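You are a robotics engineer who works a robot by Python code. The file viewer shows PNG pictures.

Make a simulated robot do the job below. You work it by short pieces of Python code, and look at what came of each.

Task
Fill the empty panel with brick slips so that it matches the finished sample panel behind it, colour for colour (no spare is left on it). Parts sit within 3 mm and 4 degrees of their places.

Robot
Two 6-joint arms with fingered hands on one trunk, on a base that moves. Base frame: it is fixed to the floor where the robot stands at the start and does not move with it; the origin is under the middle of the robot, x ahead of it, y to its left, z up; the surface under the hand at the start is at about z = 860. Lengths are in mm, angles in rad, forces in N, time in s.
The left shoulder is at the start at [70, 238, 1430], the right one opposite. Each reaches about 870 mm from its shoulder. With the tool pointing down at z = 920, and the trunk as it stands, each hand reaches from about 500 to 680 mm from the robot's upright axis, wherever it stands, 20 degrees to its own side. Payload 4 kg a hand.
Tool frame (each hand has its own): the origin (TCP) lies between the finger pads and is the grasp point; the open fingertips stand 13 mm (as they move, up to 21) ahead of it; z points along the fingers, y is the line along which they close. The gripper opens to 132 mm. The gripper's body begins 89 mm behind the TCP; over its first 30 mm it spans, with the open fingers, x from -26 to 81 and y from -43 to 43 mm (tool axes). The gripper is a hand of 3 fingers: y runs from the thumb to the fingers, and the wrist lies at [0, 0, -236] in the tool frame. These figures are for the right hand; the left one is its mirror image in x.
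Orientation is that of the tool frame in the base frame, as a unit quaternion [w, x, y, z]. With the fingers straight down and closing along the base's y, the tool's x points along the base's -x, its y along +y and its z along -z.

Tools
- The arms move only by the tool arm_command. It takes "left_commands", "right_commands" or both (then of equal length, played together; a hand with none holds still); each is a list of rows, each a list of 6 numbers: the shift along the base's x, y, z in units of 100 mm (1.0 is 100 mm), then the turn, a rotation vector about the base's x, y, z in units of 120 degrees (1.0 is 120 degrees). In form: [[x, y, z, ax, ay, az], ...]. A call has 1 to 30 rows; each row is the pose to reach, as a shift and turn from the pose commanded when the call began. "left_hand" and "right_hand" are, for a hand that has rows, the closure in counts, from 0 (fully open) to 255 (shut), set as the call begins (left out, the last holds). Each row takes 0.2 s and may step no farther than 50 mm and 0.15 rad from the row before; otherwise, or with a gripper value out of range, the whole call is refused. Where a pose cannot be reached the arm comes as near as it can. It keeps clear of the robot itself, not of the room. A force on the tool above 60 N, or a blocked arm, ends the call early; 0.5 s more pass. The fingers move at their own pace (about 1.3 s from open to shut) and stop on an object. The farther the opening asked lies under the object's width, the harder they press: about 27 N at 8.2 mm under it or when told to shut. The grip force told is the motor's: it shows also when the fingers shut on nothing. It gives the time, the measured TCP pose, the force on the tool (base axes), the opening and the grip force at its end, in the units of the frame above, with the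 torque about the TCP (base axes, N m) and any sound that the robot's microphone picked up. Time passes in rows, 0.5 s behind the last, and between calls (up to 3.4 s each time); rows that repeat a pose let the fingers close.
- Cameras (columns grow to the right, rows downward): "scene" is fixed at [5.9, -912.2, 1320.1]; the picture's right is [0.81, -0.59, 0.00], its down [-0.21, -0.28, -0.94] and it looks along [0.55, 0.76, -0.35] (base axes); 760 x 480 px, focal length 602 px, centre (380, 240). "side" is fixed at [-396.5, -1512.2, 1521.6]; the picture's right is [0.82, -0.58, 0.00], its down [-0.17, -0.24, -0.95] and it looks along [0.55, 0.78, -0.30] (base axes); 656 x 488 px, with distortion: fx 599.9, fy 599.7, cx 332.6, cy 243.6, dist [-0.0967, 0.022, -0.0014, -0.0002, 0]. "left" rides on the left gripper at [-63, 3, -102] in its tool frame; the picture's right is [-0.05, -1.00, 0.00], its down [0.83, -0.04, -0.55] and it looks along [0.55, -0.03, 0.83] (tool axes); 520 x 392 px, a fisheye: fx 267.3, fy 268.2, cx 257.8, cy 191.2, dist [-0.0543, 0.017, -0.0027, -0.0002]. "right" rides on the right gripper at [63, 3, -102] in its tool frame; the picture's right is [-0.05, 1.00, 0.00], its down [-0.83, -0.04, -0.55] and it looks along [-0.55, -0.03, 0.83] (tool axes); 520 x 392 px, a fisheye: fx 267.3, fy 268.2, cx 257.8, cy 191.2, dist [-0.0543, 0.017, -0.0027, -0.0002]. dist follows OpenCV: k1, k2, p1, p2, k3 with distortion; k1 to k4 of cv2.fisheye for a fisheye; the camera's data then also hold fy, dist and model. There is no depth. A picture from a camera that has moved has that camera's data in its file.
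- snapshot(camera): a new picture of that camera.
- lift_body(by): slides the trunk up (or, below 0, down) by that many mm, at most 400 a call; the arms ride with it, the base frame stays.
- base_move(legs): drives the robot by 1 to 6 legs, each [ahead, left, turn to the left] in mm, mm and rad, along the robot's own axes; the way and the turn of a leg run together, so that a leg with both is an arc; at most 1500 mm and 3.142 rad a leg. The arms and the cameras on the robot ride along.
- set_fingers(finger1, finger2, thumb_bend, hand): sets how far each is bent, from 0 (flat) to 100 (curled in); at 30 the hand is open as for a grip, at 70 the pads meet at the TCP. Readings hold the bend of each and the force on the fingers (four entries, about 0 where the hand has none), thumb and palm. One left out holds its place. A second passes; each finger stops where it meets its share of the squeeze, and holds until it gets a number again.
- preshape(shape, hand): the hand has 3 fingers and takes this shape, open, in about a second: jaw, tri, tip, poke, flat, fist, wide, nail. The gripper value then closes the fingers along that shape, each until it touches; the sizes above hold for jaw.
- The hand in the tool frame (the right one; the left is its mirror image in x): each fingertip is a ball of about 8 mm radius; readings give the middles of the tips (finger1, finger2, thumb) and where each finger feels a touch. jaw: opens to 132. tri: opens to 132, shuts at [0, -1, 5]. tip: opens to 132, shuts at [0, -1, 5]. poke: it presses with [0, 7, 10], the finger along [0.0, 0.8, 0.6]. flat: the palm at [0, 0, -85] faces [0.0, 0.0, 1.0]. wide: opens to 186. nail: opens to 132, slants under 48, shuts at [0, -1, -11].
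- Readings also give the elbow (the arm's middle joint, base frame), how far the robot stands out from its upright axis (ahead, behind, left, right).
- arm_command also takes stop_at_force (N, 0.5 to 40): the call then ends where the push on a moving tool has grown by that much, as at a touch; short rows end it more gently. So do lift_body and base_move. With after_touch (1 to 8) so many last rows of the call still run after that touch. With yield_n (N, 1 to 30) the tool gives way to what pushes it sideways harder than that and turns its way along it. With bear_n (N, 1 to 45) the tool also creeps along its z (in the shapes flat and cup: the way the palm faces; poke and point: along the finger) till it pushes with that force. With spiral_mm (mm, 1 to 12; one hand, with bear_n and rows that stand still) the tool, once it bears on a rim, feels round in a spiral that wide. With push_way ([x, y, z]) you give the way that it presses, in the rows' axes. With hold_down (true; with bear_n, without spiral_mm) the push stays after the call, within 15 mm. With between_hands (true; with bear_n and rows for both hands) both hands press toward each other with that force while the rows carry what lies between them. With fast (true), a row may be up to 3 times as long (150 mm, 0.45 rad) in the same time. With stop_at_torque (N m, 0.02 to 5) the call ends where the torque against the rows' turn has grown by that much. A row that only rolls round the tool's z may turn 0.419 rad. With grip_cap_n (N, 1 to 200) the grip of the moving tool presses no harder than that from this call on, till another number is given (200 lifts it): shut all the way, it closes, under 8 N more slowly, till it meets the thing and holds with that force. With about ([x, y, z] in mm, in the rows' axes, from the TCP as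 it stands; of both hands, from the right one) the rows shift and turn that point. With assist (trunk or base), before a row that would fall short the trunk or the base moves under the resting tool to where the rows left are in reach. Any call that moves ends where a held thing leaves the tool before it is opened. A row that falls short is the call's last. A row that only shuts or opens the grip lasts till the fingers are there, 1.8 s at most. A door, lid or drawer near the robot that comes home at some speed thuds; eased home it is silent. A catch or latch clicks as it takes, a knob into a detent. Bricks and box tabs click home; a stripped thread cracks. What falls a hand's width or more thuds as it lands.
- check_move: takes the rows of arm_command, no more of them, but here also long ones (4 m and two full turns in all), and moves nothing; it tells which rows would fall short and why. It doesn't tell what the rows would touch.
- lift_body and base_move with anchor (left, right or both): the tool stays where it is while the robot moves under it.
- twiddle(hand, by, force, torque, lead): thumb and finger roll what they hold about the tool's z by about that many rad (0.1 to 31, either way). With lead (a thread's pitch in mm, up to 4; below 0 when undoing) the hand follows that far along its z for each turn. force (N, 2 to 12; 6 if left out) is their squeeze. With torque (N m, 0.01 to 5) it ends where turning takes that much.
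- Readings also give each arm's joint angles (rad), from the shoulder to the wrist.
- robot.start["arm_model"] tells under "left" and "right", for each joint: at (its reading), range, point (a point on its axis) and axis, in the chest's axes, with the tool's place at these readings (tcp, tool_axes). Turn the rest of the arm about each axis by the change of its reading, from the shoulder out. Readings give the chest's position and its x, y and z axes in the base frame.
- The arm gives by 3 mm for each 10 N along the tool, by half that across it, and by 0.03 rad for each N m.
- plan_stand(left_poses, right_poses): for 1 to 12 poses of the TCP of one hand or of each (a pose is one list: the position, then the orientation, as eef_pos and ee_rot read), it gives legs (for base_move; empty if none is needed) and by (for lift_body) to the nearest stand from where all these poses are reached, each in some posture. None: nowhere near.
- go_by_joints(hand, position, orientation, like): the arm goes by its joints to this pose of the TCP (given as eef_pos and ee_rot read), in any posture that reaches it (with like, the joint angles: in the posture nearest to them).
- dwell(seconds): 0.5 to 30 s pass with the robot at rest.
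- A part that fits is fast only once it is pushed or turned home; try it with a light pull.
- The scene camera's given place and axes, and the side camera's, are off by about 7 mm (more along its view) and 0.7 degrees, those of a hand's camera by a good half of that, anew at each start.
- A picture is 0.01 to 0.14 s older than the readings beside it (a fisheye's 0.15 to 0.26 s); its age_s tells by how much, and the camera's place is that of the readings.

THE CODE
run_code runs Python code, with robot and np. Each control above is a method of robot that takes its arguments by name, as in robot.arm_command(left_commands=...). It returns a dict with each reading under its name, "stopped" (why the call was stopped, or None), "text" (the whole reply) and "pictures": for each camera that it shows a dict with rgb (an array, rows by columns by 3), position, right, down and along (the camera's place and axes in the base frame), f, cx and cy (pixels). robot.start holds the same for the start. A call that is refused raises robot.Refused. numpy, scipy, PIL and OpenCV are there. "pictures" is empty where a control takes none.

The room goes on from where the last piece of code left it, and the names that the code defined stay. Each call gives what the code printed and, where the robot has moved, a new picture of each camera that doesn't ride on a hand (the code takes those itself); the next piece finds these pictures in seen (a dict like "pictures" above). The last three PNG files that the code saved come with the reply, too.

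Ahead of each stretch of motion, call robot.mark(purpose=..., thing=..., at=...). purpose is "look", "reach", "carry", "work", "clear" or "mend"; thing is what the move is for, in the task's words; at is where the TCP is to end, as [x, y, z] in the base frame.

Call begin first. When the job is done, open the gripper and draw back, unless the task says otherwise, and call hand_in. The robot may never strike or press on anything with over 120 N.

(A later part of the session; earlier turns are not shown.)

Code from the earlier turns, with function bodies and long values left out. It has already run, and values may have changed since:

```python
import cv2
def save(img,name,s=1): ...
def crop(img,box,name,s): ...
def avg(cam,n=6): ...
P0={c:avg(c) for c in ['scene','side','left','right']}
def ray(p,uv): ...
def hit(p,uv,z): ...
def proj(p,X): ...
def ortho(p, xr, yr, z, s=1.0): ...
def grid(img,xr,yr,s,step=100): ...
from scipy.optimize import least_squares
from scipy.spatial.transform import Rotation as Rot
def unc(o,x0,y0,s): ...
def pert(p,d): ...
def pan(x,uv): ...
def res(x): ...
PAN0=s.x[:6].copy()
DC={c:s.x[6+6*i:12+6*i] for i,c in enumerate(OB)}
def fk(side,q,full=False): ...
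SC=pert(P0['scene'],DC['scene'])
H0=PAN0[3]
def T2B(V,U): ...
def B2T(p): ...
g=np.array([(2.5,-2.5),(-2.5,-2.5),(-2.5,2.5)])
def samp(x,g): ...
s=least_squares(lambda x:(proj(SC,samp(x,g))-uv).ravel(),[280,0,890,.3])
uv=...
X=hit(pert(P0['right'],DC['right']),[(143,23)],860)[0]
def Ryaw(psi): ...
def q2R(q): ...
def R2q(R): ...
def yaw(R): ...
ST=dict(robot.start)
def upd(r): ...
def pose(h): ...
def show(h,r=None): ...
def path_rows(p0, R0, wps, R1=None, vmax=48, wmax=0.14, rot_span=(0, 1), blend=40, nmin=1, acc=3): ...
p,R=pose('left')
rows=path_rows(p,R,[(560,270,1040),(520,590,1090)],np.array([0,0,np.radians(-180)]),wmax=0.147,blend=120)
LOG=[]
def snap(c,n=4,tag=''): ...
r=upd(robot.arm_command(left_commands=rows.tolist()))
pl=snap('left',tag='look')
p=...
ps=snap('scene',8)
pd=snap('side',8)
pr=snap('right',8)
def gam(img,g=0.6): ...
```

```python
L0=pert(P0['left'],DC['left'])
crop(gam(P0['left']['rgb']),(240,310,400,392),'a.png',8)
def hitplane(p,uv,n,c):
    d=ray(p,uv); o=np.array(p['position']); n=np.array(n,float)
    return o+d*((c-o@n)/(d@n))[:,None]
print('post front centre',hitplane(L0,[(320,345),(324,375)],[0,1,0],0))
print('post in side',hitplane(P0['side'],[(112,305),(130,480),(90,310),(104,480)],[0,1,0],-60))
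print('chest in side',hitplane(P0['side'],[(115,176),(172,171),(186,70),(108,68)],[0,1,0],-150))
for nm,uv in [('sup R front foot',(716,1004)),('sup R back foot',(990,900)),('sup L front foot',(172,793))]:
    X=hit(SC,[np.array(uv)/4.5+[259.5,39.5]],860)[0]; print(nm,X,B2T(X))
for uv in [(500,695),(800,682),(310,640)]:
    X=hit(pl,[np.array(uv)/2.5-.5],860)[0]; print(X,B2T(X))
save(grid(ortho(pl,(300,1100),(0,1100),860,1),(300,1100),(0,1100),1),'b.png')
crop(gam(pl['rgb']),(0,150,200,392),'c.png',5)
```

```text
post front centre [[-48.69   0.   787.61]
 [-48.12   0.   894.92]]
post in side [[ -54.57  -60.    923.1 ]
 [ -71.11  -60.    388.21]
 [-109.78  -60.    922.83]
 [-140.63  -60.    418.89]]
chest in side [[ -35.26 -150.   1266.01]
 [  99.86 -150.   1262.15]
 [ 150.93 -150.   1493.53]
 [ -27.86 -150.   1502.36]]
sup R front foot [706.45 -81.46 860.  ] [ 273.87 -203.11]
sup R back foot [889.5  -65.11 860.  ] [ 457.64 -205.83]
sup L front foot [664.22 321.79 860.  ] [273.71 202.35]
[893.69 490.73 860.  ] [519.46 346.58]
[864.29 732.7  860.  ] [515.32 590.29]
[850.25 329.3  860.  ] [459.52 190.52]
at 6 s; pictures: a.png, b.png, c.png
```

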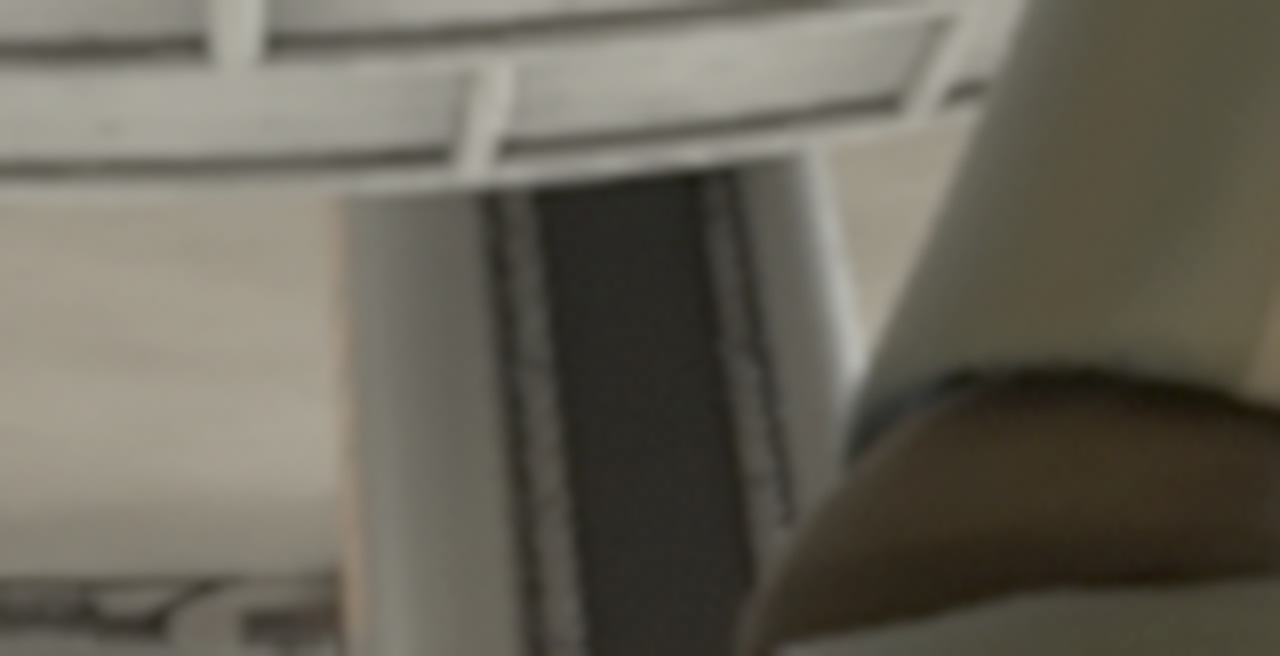

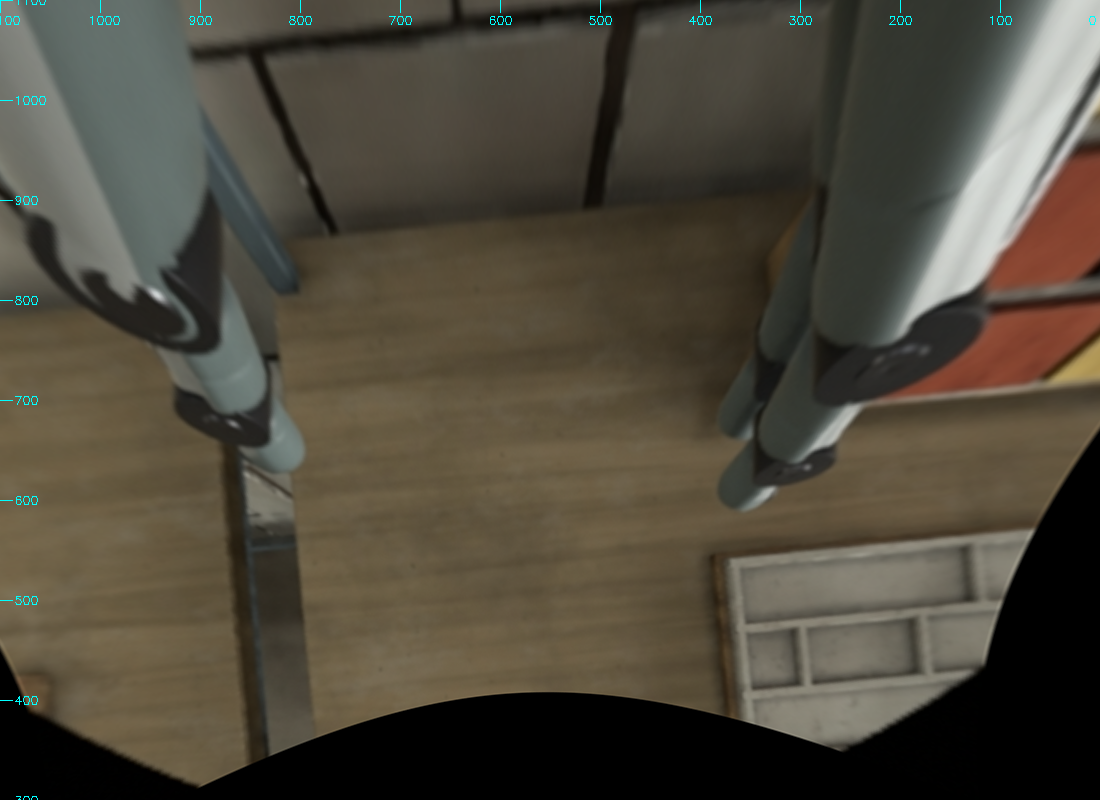

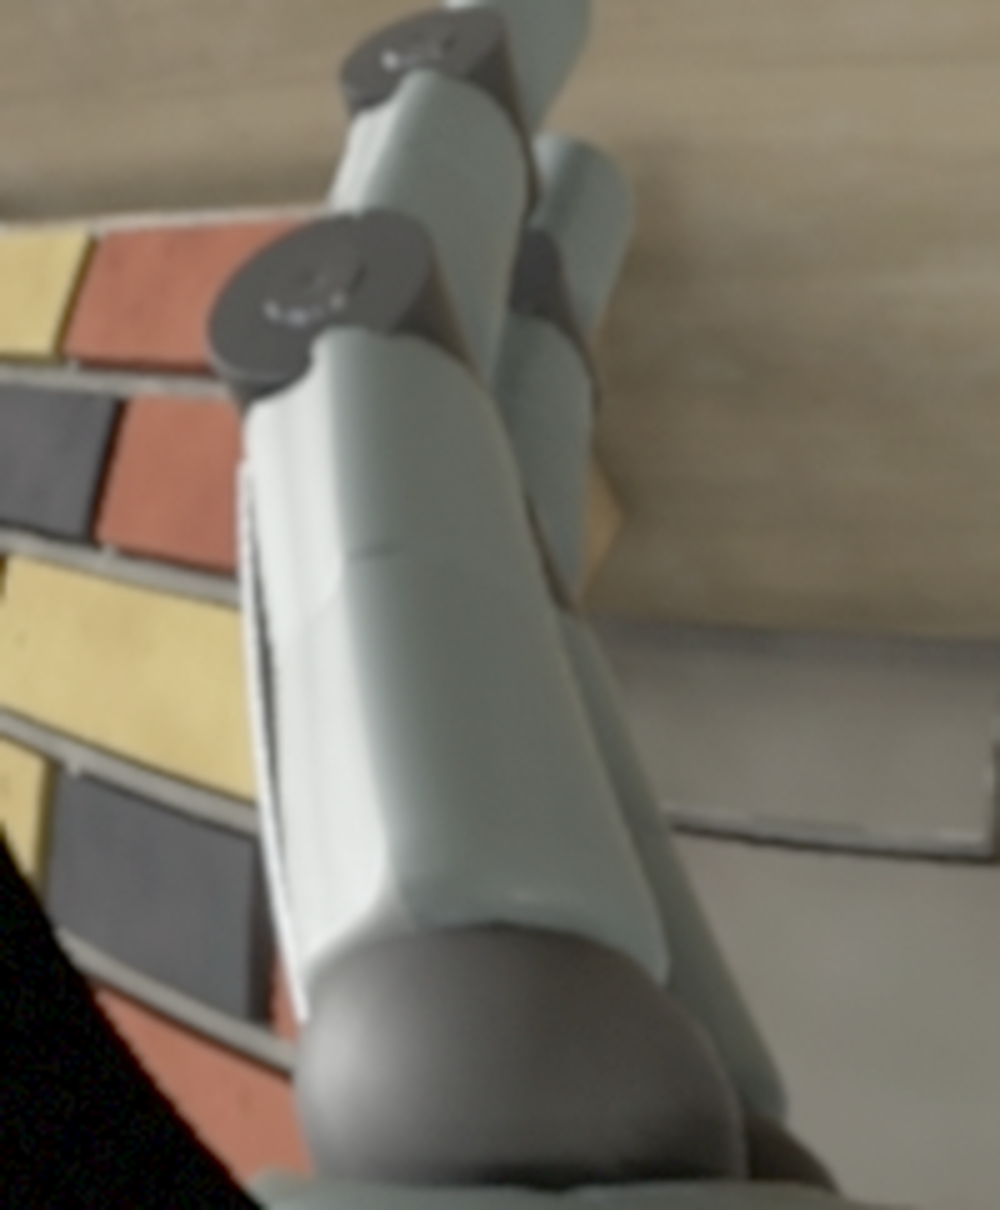

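```python
RC=pert(P0['right'],DC['right'])
# top-face corners: scene crop (360,200)x4.5, right crop (160,0)x3.6; bottom corners in scene
S_=lambda a:np.array(a,float)/4.5+[359.5,199.5]; R_=lambda a:np.array(a,float)/3.6+[159.5,-.5]
STK={
 'RL':dict(k='L',n=2,s=[(68,487),(190,455),(583,735),(443,782)],r=[(800,445),(780,540),(337,502),(342,402)],b=[(448,890),(580,838),(66,577)]),
 'YL':dict(k='L',n=3,s=[(655,428),(712,376),(1357,535),(1315,598)],r=[(546,742),(574,835),(217,936),(178,868)],b=[(648,570),(1298,752)]),
 'KL':dict(k='L',n=2,s=[(622,257),(692,222),(1160,382),(1088,420)],r=[(746,950),(428,997)],b=[]),
 'RH':dict(k='H',n=3,s=[(400,320),(577,253),(678,290),(497,360)],r=[(772,742),(745,882),(668,890),(682,748)],b=[(495,492),(397,450)]),
 'KH':dict(k='H',n=3,s=[(657,112),(722,88),(910,140),(845,170)],r=[(815,1015),(803,1050),(682,1073)],b=[(652,220)]),
 'YH':dict(k='H',n=2,s=[(1130,290),(1218,263),(1437,352),(1342,380)],r=[(508,1048),(497,1088),(360,1084)],b=[(1425,433)]),
 'RQ':dict(k='Q',n=2,s=[(1190,450),(1295,419),(1397,467),(1288,497)],r=[(367,960),(356,1008),(290,1004)],b=[]),
 'YQ':dict(k='Q',n=2,s=[(895,710),(1033,693),(1125,783),(977,800)],r=[(255,660),(223,735),(133,703),(163,628)],b=[(977,914),(1116,888)]),
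}
def corners(c,L,W,z):
    a=np.array([-np.sin(c[2]),np.cos(c[2])]); b=np.array([np.cos(c[2]),np.sin(c[2])])
    return np.array([np.r_[c[:2]+i*a*L/2+j*b*W/2,z] for i,j in [(1,-1),(1,1),(-1,1),(-1,-1)]])
keys=list(STK); x0=[]
for k in keys:
    d=STK[k]; X=hit(SC,S_(d['s']),860+18*d['n']); e=[X[i]-X[(i+1)%4] for i in range(4)]
    print(k,X.mean(0),[round(np.linalg.norm(v),1) for v in e],hit(RC,R_(d['r']),860+18*d['n'])[:,:2].round(0).tolist())
    v=(X[0]-X[3])+(X[1]-X[2]) if k!='RH' else (X[0]-X[1])+(X[3]-X[2])
    x0+=[*X.mean(0)[:2],np.arctan2(-v[0],v[1])]
def res2(x):
    r=[res(x[:24])]; zt,t,W=x[24:27]; Ls=dict(zip('LHQ',x[27:30]))
    rc=pert(P0['right'],x[12:18]); sc=pert(P0['scene'],x[18:24])
    for i,k in enumerate(keys):
        d=STK[k]; c=x[30+3*i:33+3*i]
        for cam,pts,z,w in [(sc,S_(d['s']),zt+t*d['n'],.7),(rc,R_(d['r']),zt+t*d['n'],.9),(sc,S_(d['b']) if d['b'] else [],zt,1.5)]:
            uv=proj(cam,corners(c,Ls[d['k']],W,z))
            for p in pts:
                dd=uv-p; r.append(dd[np.argmin((dd**2).sum(1))]/w)
    return np.concatenate(r)
s=least_squares(res2,np.r_[PAN0,DC['left'],DC['right'],DC['scene'],860,18,50,215,102,46,x0],x_scale='jac',loss='soft_l1')
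print(s.x[:6],'table z,t,W,L..',s.x[24:30],np.sqrt(np.mean(s.fun**2))); print(s.x[6:24].reshape(3,6)*[1,1,1,57.3,57.3,57.3])
for i,k in enumerate(keys):
    STK[k]['c']=s.x[30+3*i:33+3*i].copy(); print(k,STK[k]['c'],np.degrees(STK[k]['c'][2]).round(1),B2T(STK[k]['c']))
FIT0=s.x.copy()
```

```text
RL [ 498.42 -347.07  896.  ] [np.float64(48.0), np.float64(209.0), np.float64(48.4), np.float64(208.6)] [[486.0, -242.0], [534.0, -246.0], [511.0, -456.0], [465.0, -451.0]]
YL [ 703.91 -447.29  914.  ] [np.float64(49.4), np.float64(211.6), np.float64(48.1), np.float64(209.3)] [[632.0, -361.0], [695.0, -342.0], [763.0, -542.0], [707.0, -555.0]]
KL [ 816.09 -314.67  896.  ] [np.float64(52.0), np.float64(211.9), np.float64(47.7), np.float64(206.5)] [[829.0, -205.0], [848.0, -419.0]]
RH [ 691.74 -257.3   914.  ] [np.float64(98.4), np.float64(49.5), np.float64(98.3), np.float64(47.7)] [[641.0, -238.0], [743.0, -231.0], [743.0, -280.0], [641.0, -289.0]]
KH [ 915.74 -183.27  914.  ] [np.float64(48.0), np.float64(97.8), np.float64(51.7), np.float64(99.8)] [[893.0, -137.0], [938.0, -132.0], [944.0, -231.0]]
YH [ 932.03 -412.53  896.  ] [np.float64(51.7), np.float64(99.6), np.float64(50.8), np.float64(96.7)] [[913.0, -362.0], [966.0, -367.0], [951.0, -468.0]]
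RQ [ 828.63 -480.53  896.  ] [np.float64(51.2), np.float64(42.3), np.float64(49.9), np.float64(40.2)] [[808.0, -457.0], [857.0, -466.0], [851.0, -509.0]]
YQ [ 601.23 -530.76  896.  ] [np.float64(43.2), np.float64(47.8), np.float64(43.5), np.float64(46.8)] [[589.0, -500.0], [633.0, -522.0], [611.0, -565.0], [569.0, -543.0]]
[412.51  92.44 878.92   0.11 113.2   62.14] table z,t,W,L.. [861.88  17.65  48.2  209.67  99.05  44.93] 0.9824211295784745
[[ 0.63  0.67  1.22 -0.16  0.08  0.49]
 [-1.64 -1.25 -0.96 -0.27  0.45 -0.17]
 [ 2.9   1.59 -0.63  0.19  0.9  -0.26]]
RL [ 497.89 -348.88   -0.11] -6.1 [  38.7  -447.44]
YL [ 702.41 -449.27    0.33] 18.7 [ 231.7  -568.51]
KL [ 814.01 -316.24    0.07] 4.3 [ 356.5  -447.77]
RH [ 690.54 -259.36    1.63] 93.1 [ 239.6  -378.39]
KH [ 914.41 -184.84    0.08] 4.4 [ 469.99 -327.49]
YH [ 930.07 -414.22   -0.15] -8.6 [ 461.77 -557.27]
RQ [ 827.   -482.06   -0.22] -12.6 [ 352.21 -614.05]
YQ [ 600.41 -532.64   -0.42] -24.3 [ 121.6  -640.85]
at 6 s; pictures: none, as the robot has not moved
```

```python
PAN0=FIT0[:6].copy(); H0=PAN0[3]; ZT=861.0; TH=17.7
E0=np.array([30.8,-320.4]); F0=np.array([-29.,-315.5]); L1=np.linalg.norm(E0); L2=np.linalg.norm(F0)
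a1=np.arctan2(E0[0],-E0[1]); a2=np.arctan2(F0[0],-F0[1])
def ikA(side,rel,psi):
    # rel: TCP in chest frame (N,3), tool down, psi relative to the chest; elbow-down posture
    sg=-1 if side=='right' else 1
    w=np.atleast_2d(rel)+[-65.9,-sg*237.7,236.0]
    D2=(w**2).sum(1); c=(D2-L1**2-L2**2)/(2*L1*L2)
    with np.errstate(invalid='ignore'):
        q4=np.arccos(c)+a1-a2
        wx=E0[0]+L2*np.sin(a2+q4); wz=E0[1]-L2*np.cos(a2+q4)
        q2=np.arcsin(sg*w[:,1]/(-wz)); z=wz*np.cos(q2)
    q1=np.arctan2(w[:,0],-w[:,2])-np.arctan2(wx,-z)
    ok=np.isfinite(q1)
    A=lambda ax,q:Rot.from_rotvec(np.outer(np.where(ok,q,0),ax)).as_matrix()
    Rf=A([0,-1,0],q1)@A([sg,0,0],q2)@A([0,-1,0],q4)
    M=Rf.transpose(0,2,1)@A([0,0,1],psi*np.ones(len(q1)))
    # M=Rz(sg q5) Ry(-q6) Rz(sg q7), -q6>0
    b=np.arccos(np.clip(M[:,2,2],-1,1)); al=np.arctan2(M[:,1,2],M[:,0,2]); ga=np.arctan2(M[:,2,1],-M[:,2,0])
    return np.c_[q1,q2,0*q1,q4,sg*al,-b,sg*ga]
print(ikA('left',np.array([517.7,589.8,1090])-[5,0,1432],-np.pi/2),ST['left_joint angles'])
def torel(stand,p,zc):
    # stand: (N,3) base x,y,heading
    stand=np.atleast_2d(stand); d=np.array(p[:2])-stand[:,:2]; c,s=np.cos(stand[:,2]),np.sin(stand[:,2])
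    return np.c_[c*d[:,0]+s*d[:,1]-4,-s*d[:,0]+c*d[:,1],np.full(len(c),p[2]-zc-2)]
def feas(stand,p,psi,zc,dz=(0,110),side='right'):
    stand=np.atleast_2d(stand); ok=np.ones(len(stand),bool)
    for h in dz:
        rel=torel(stand,np.array(p)+[0,0,h],zc); q=ikA(side,rel,psi-stand[:,2])
        with np.errstate(invalid='ignore'):
            ok&=(q[:,0]>-.8)&(q[:,1]>-.31)&(q[:,1]<.9)&(q[:,3]>.62)&(q[:,3]<2.25)&(abs(q[:,4])<2.3)&(q[:,5]>-1.9)&(q[:,5]<-.4)&(abs(q[:,6])<2.85)&(rel[:,0]>240)
    return ok
POCK={}
for r_,items in {1:[('RL',1.5),('YH',0),('RL',-1.5)],2:[('YQ',2.25),('RH',1.5),('KL',0),('RH',-1.5),('YQ',-2.25)],3:[('YL',1.5),('RH',0),('YL',-1.5)],4:[('RQ',2.25),('KH',1.5),('YL',0),('KH',-1.5),('RQ',-2.25)],5:[('RL',1.5),('KH',0),('RL',-1.5)]}.items():
    for k,u in items:
        POCK['%d%s'%(r_,{2.25:'LL',1.5:'L',0:'C',-1.5:'R',-2.25:'RR'}[u])]=dict(k=k,u=u,v=r_-3)
def pocket_xy(n): d=POCK[n]; return T2B(d['v']*PAN0[5],d['u']*PAN0[4])
Vs=np.arange(-700,-214,20.);Us=np.arange(-300,420,20.);Hs=np.arange(0,0.81,0.1)
G=np.array([(v,u,h) for v in Vs for u in Us for h in Hs]); GS=np.c_[np.array([T2B(v,u) for v,u,h in G]),G[:,2]+H0]
for zc in [1430,1380,1330,1280]:
    F={k:feas(GS,[*STK[k]['c'][:2],ZT+15],STK[k]['c'][2]-(np.pi if k=='RH' else 0)*0,zc,(0,130)) for k in STK}
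    FP={n:feas(GS,[*pocket_xy(n),895],H0,zc) for n in POCK}
    print(zc,{k:int(F[k].sum()) for k in F},'all',int(np.all(list(F.values()),0).sum()))
    print('   common',{n:int((FP[n]&F[POCK[n]['k']]).sum()) for n in POCK})
```

```text
[[ 0.65  0.78  0.    1.06  0.62 -1.83 -1.93]] [0.656, 0.784, 0.0, 1.068, 0.616, -1.84, -1.929]
1430 {'RL': 533, 'YL': 284, 'KL': 276, 'RH': 604, 'KH': 75, 'YH': 7, 'RQ': 85, 'YQ': 209} all 0
   common {'1L': 0, '1C': 0, '1R': 0, '2LL': 0, '2L': 0, '2C': 0, '2R': 0, '2RR': 0, '3L': 0, '3C': 3, '3R': 0, '4LL': 0, '4L': 0, '4C': 0, '4R': 0, '4RR': 0, '5L': 0, '5C': 0, '5R': 130}
1380 {'RL': 297, 'YL': 189, 'KL': 203, 'RH': 334, 'KH': 125, 'YH': 23, 'RQ': 96, 'YQ': 147} all 0
   common {'1L': 0, '1C': 0, '1R': 0, '2LL': 0, '2L': 0, '2C': 0, '2R': 0, '2RR': 0, '3L': 0, '3C': 0, '3R': 0, '4LL': 0, '4L': 0, '4C': 0, '4R': 0, '4RR': 0, '5L': 0, '5C': 0, '5R': 31}
1330 {'RL': 80, 'YL': 71, 'KL': 76, 'RH': 101, 'KH': 64, 'YH': 24, 'RQ': 45, 'YQ': 58} all 0
   common {'1L': 0, '1C': 0, '1R': 0, '2LL': 0, '2L': 0, '2C': 0, '2R': 0, '2RR': 0, '3L': 0, '3C': 0, '3R': 0, '4LL': 0, '4L': 0, '4C': 0, '4R': 0, '4RR': 0, '5L': 0, '5C': 0, '5R': 3}
1280 {'RL': 2, 'YL': 4, 'KL': 3, 'RH': 7, 'KH': 3, 'YH': 3, 'RQ': 4, 'YQ': 2} all 0
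   common {'1L': 0, '1C': 0, '1R': 0, '2LL': 0, '2L': 0, '2C': 0, '2R': 0, '2RR': 0, '3L': 0, '3C': 0, '3R': 0, '4LL': 0, '4L': 0, '4C': 0, '4R': 0, '4RR': 0, '5L': 0, '5C': 0, '5R': 0}
at 6 s; pictures: none, as the robot has not moved
```

```python
RZ=lambda a:Rot.from_rotvec([0,0,a]).as_matrix(); RY=lambda a:Rot.from_rotvec([0,a,0]).as_matrix()
Rpark=RZ(np.radians(-48))@RY(np.radians(-32))@Ryaw(-np.pi/2); ppark=np.array([420,270,1030.])
p,R=pose('left')
rowsP=path_rows(p,R,[ppark],Rpark)
c=robot.check_move(left_commands=rowsP.tolist()); print(len(rowsP),c['text'])
k='RL'; tgt=np.r_[STK[k]['c'][:2],985]; psi=STK[k]['c'][2]
qA=ikA('right',torel([0,0,0],tgt,1430),psi)[0]; print(qA)
q0=np.array(ST['right_joint angles'])
for t in np.linspace(0,1,11):
    o=fk('right',q0+(qA-q0)*t,True); print(round(t,1),o[0]+[4,0,1430],o[1][:,2],'elbow',o[2][2]+[4,0,1430],'wrist',o[2][4]+[4,0,1430])
```

```text
10 every row is in reach
left fingertips at the last pose, as now bent (base frame): [[361.0, 226.0, 1020.0], [375.0, 211.0, 1033.0], [479.0, 318.0, 1028.0]]
[ 0.3   0.33  0.    1.58  0.33 -1.88  0.11]
0.0 [ 415.43 -438.45 1191.44] [ 0.01 -0.   -1.  ] elbow [ 136.57 -526.9  1552.11] wrist [ 414.29 -438.38 1427.74]
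0.1 [ 486.51 -381.06 1207.93] [ 0.32  0.35 -0.88] elbow [ 118.02 -545.38 1506.67] wrist [ 410.29 -462.86 1416.1 ]
0.2 [ 557.29 -361.97 1261.02] [ 0.63  0.51 -0.58] elbow [ 104.69 -555.17 1457.29] wrist [ 407.45 -482.18 1398.64]
0.3 [ 612.04 -391.24 1321.96] [ 0.87  0.44 -0.23] elbow [  97.26 -556.01 1405.9 ] wrist [ 406.85 -495.11 1376.24]
0.4 [ 641.88 -459.24 1358.83] [0.98 0.17 0.04] elbow [  96.04 -547.86 1354.52] wrist [ 409.38 -500.58 1350.2 ]
0.5 [ 646.58 -540.01 1349.08] [ 0.98 -0.18  0.11] elbow [ 100.95 -530.96 1305.21] wrist [ 415.66 -497.73 1322.13]
0.6 [ 632.38 -600.81 1288.52] [ 0.87 -0.49 -0.02] elbow [ 111.49 -505.78 1259.91] wrist [ 425.95 -485.93 1293.93]
0.7 [ 607.22 -614.26 1192.8 ] [ 0.71 -0.63 -0.32] elbow [ 126.84 -473.02 1220.41] wrist [ 440.11 -464.88 1267.62]
0.8 [ 576.41 -568.51 1091.06] [ 0.5  -0.57 -0.65] elbow [ 145.83 -433.62 1188.24] wrist [ 457.57 -434.57 1245.26]
0.9 [ 540.82 -471.6  1014.35] [ 0.27 -0.32 -0.91] elbow [ 167.06 -388.66 1164.57] wrist [ 477.32 -395.37 1228.82]
1.0 [ 498.69 -348.22  983.74] [ 0. -0. -1.] elbow [ 188.94 -339.43 1150.23] wrist [ 497.95 -347.98 1220.05]
at 6 s; pictures: scene, side
```

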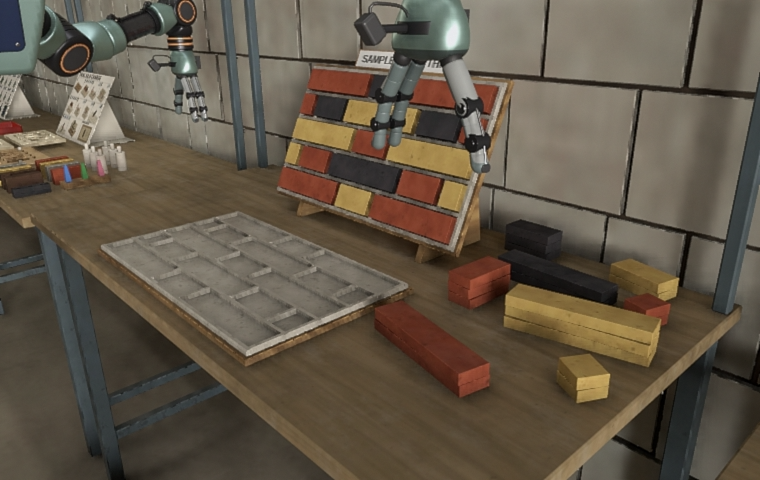

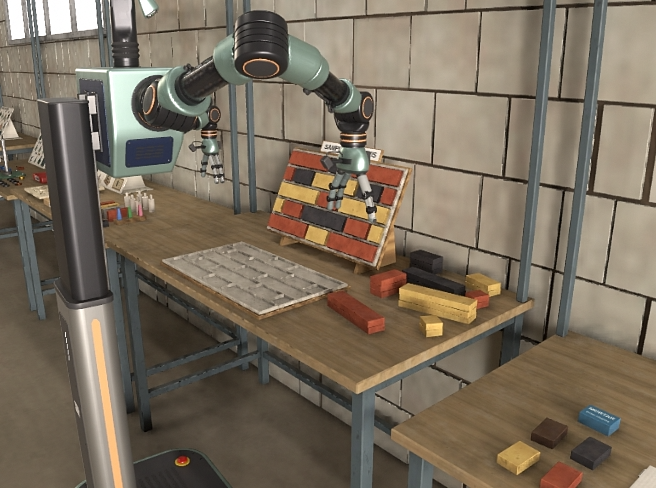

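```python
robot.mark(purpose='clear',thing='left hand, out of the way of the panel',at=ppark.tolist())
r=upd(robot.arm_command(left_commands=rowsP.tolist())); show('left')
pl=snap('left',tag='park'); save(pl['rgb'],'a.png',2)
robot.mark(purpose='reach',thing='long red brick slip',at=tgt.round(0).tolist())
try:
    r=upd(robot.go_by_joints(hand='right',position=tgt.tolist(),orientation=R2q(Ryaw(psi)),like=qA.tolist())); print(r['text'])
    pr=snap('right',tag='hover RL'); save(pr['rgb'],'b.png',2.5)
except robot.Refused as e: print('refused',e)
```

```text
left t 8.6 pos [ 422.7  269.1 1031.3] yaw -2.408 tilt [ 357.43 -392.72] F [0.2, -0.4, 0.6] T [-0.02, -0.03, 0.02] gap 132.0 grip 0.0 q [-0.274, 0.819, 0.0, 2.155, 1.025, -1.197, -2.019] stop None
t: 16.7
left_eef_pos: [423.4, 269.3, 1031.8]
left_ee_rot: [0.112, 0.878, -0.39, 0.253]
left_force: [0.2, 0.2, -0.1]
left_torque: [0.01, 0.0, 0.0]
left_finger_gap: 132.0
left_grasp_force: 0.1
left_shape: jaw
left_bend: [30.0, 30.0, 30.0]
left_finger forces: [0.1, 0.1, 0.0, 0.1, 0.0, 0.0]
left_fingertips: [[-12.2, 73.8, 4.9], [11.7, 73.6, 4.9], [0.4, -75.9, 4.0]]
left_joint angles: [-0.274, 0.815, 0.0, 2.154, 1.023, -1.197, -2.021]
left_elbow: [39.2, 470.6, 1211.2]
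right_eef_pos: [497.0, -349.7, 986.1]
right_ee_rot: [0.0, 0.743, 0.67, -0.001]
right_force: [0.6, -0.3, 0.6]
right_torque: [0.01, 0.03, 0.0]
right_finger_gap: 131.8
right_grasp_force: 0.1
right_shape: jaw
right_bend: [30.0, 30.0, 30.0]
right_finger forces: [0.0, 0.1, 0.0, 0.0, 0.0, 0.1]
right_fingertips: [[11.7, 74.6, 4.9], [-12.3, 74.5, 4.7], [-0.2, -75.2, 4.3]]
right_joint angles: [0.3, 0.332, 0.0, 1.595, 0.333, -1.894, 0.112]
right_elbow: [188.9, -344.0, 1147.1]
trunk travel left (down, up): [-875.0, 65.0]
robot x, y, heading: [1.7, 1.5, -0.001]
stands out: [583.0, 235.0, 550.0, 404.0]
chest position: [2.7, 0.5, 1430.2]
chest axes: [[1.0, 0.0, -0.0019], [0.0, 1.0, -0.0003], [0.0019, 0.0003, 1.0]]
at 17 s; pictures: scene, side, a.png, b.png
```

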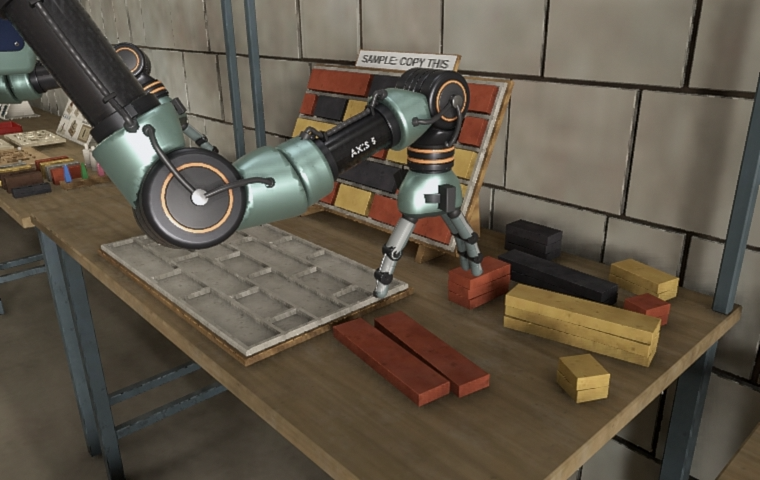

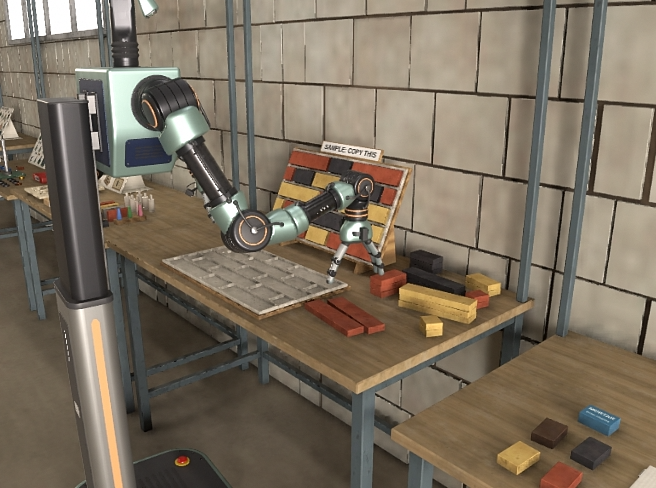

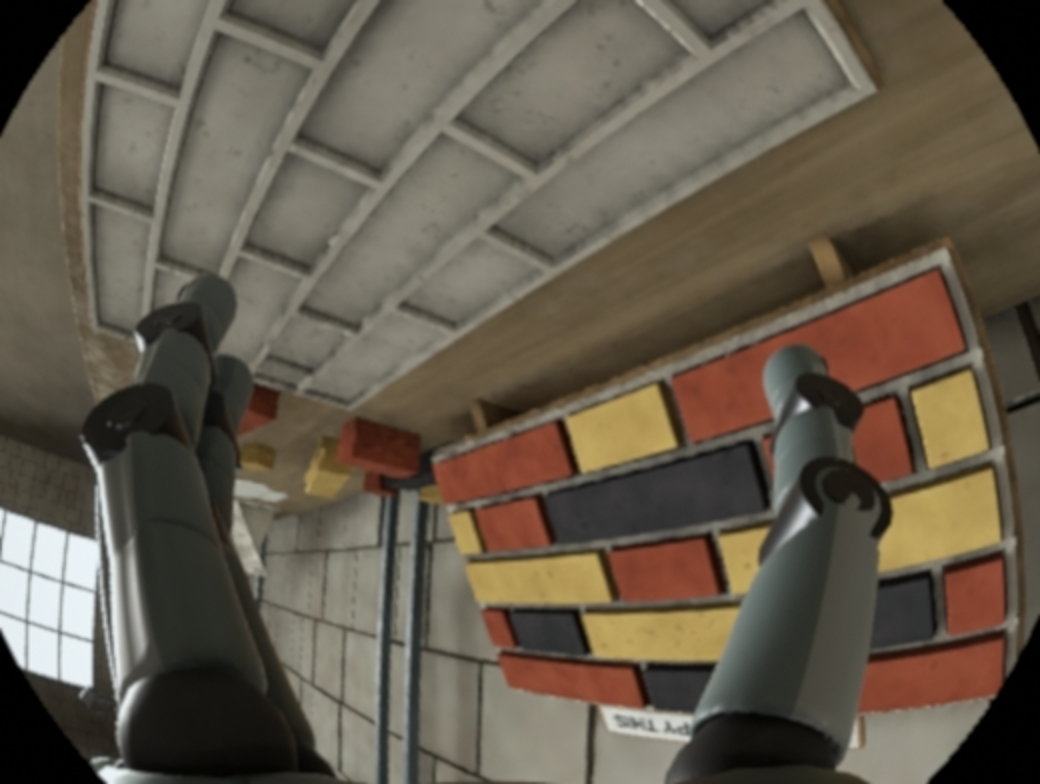

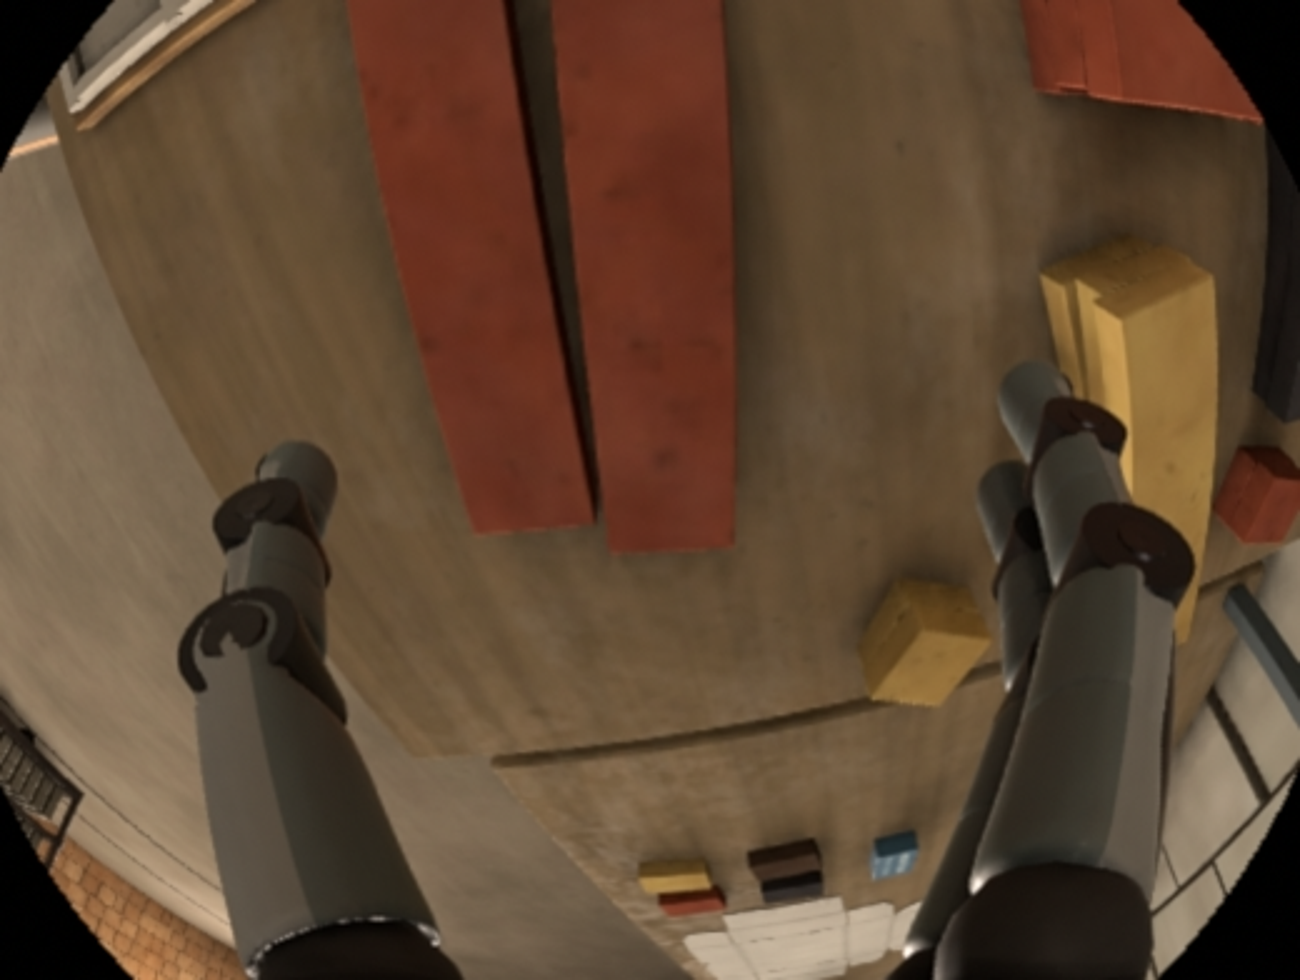

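```python
ps2=snap('scene',8); pd2=snap('side',8)
crop(gam(ps2['rgb'],.8),(320,200,700,420),'a.png',4)
d=np.abs(ps2['rgb'].astype(int)-ps['rgb'].astype(int)).clip(0,60)*4
save(d.astype(np.uint8),'b.png',2)
crop(gam(pd2['rgb'],.8),(280,230,520,360),'c.png',6)
```

```text
at 17 s; pictures: a.png, b.png, c.png
```

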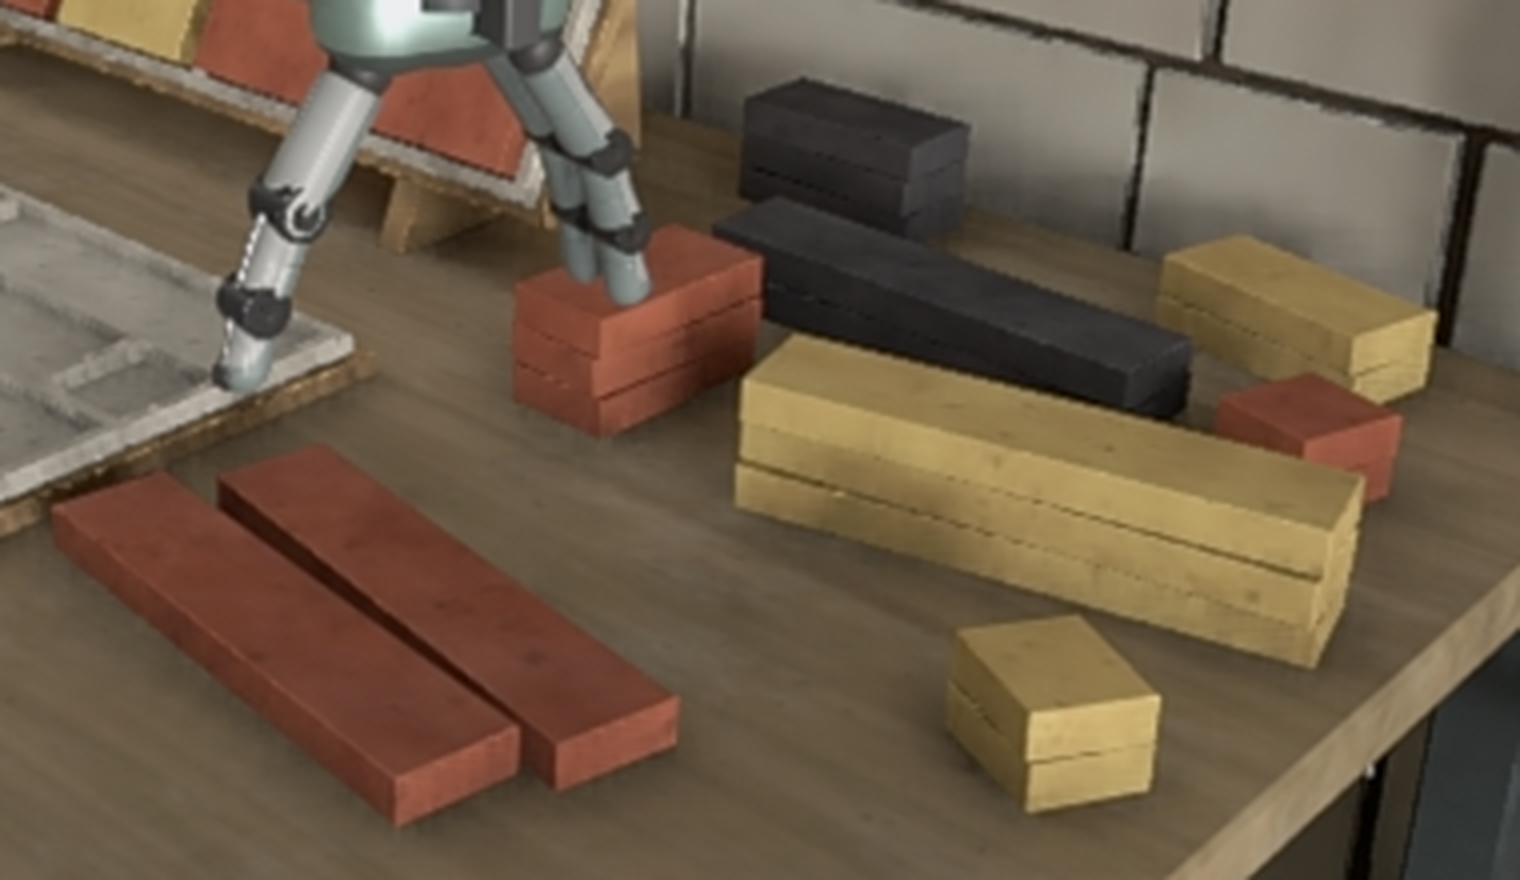

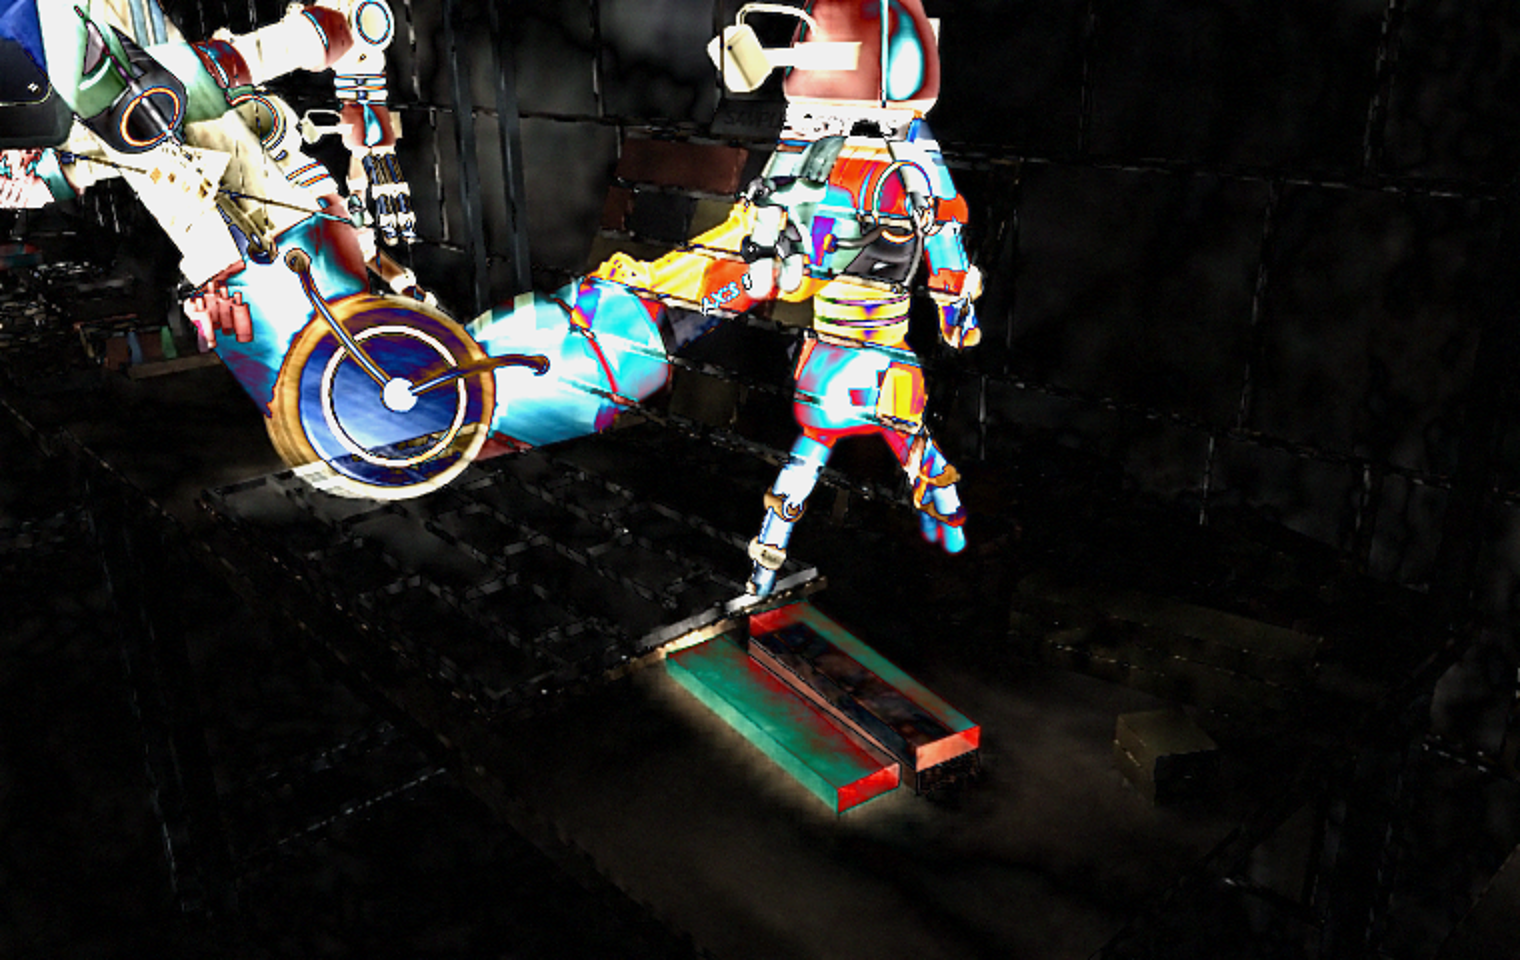

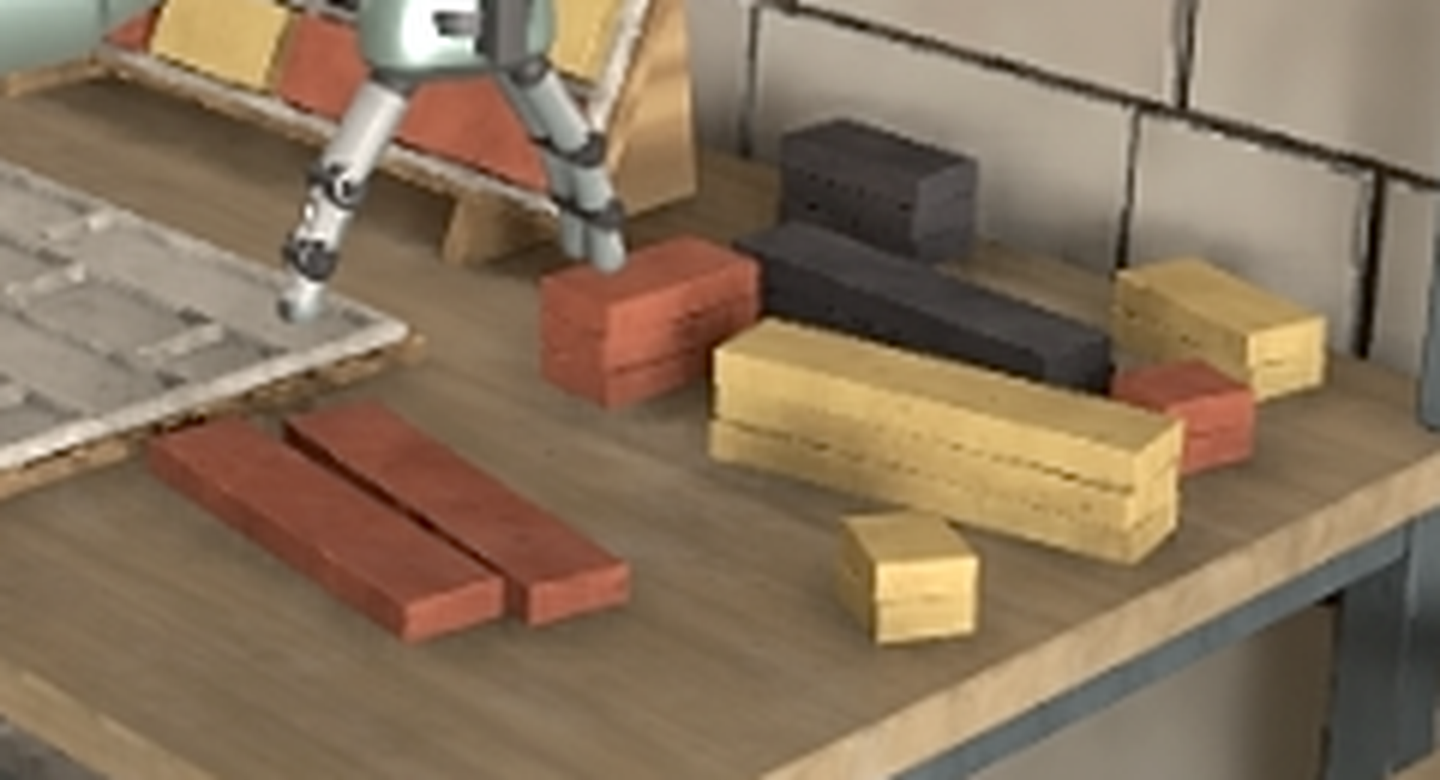

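```python
for p in LOG:
    if p['cam'] in('left','right'):
        Rc=np.array([p['right'],p['down'],p['along']]).T
        print(p['id'],p['cam'],p['tag'],p['tR'].T@(p['position']-p['tp']),(p['tR'].T@Rc).T.ravel().round(3).tolist())
pr=snap('right',8,tag='hover RL')
img=cv2.resize(gam(pr['rgb'],.7),None,fx=3,fy=3,interpolation=cv2.INTER_CUBIC)
def draw(img,p,X,s=3,col=(0,255,255),closed=True,n=20):
    X=np.array(X); 
    for a,b in zip(X,np.roll(X,-1,0)) if closed else zip(X[:-1],X[1:]):
        uv=(proj(p,np.linspace(a,b,n))+.5)*s-.5
        cv2.polylines(img,[np.round(uv*16).astype(np.int32)],False,col,1,cv2.LINE_AA,4)
def draw_ball(img,p,c,r=8,s=3,col=(255,0,255)):
    d=c-p['position']; d/=np.linalg.norm(d); a=np.cross(d,[0,1,.3]);a/=np.linalg.norm(a); b=np.cross(d,a)
    t=np.linspace(0,2*np.pi,30)[:,None]; draw(img,p,c+r*(np.cos(t)*a+np.sin(t)*b),s,col,n=2)
for t in pr['tips']: draw_ball(img,pr,pr['tp']+pr['tR']@t)
draw(img,pr,corners(STK['RL']['c'],210,48,ZT+TH))
for k in ['YL','YQ','RH']: draw(img,pr,corners(STK[k]['c'],*{'L':(210,48),'H':(99,48),'Q':(45,48)}[STK[k]['k']],ZT+TH*STK[k]['n']))
save(img,'a.png')
save(grid(ortho(pr,(380,580),(-480,-220),ZT+TH,4),(380,580),(-480,-220),4,20),'b.png')
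```

```text
2 left start [ -65.8     1.8  -101.73] [-0.052, -0.999, 0.001, 0.832, -0.044, -0.553, 0.552, -0.028, 0.833]
3 right start [  62.59    2.9  -103.13] [-0.05, 0.999, -0.001, -0.833, -0.043, -0.551, -0.551, -0.027, 0.834]
4 left look [ -61.32    3.95 -101.86] [-0.051, -0.999, -0.0, 0.83, -0.042, -0.556, 0.555, -0.029, 0.831]
7 right  [  61.2    3.6 -102.7] [-0.051, 0.999, -0.003, -0.832, -0.044, -0.553, -0.552, -0.026, 0.833]
8 left park [ -62.17    3.11 -102.35] [-0.054, -0.999, 0.003, 0.83, -0.047, -0.555, 0.555, -0.027, 0.832]
9 right hover RL [  63.21    4.96 -101.8 ] [-0.051, 0.999, -0.0, -0.831, -0.043, -0.554, -0.553, -0.028, 0.832]
at 17 s; pictures: a.png, b.png
```

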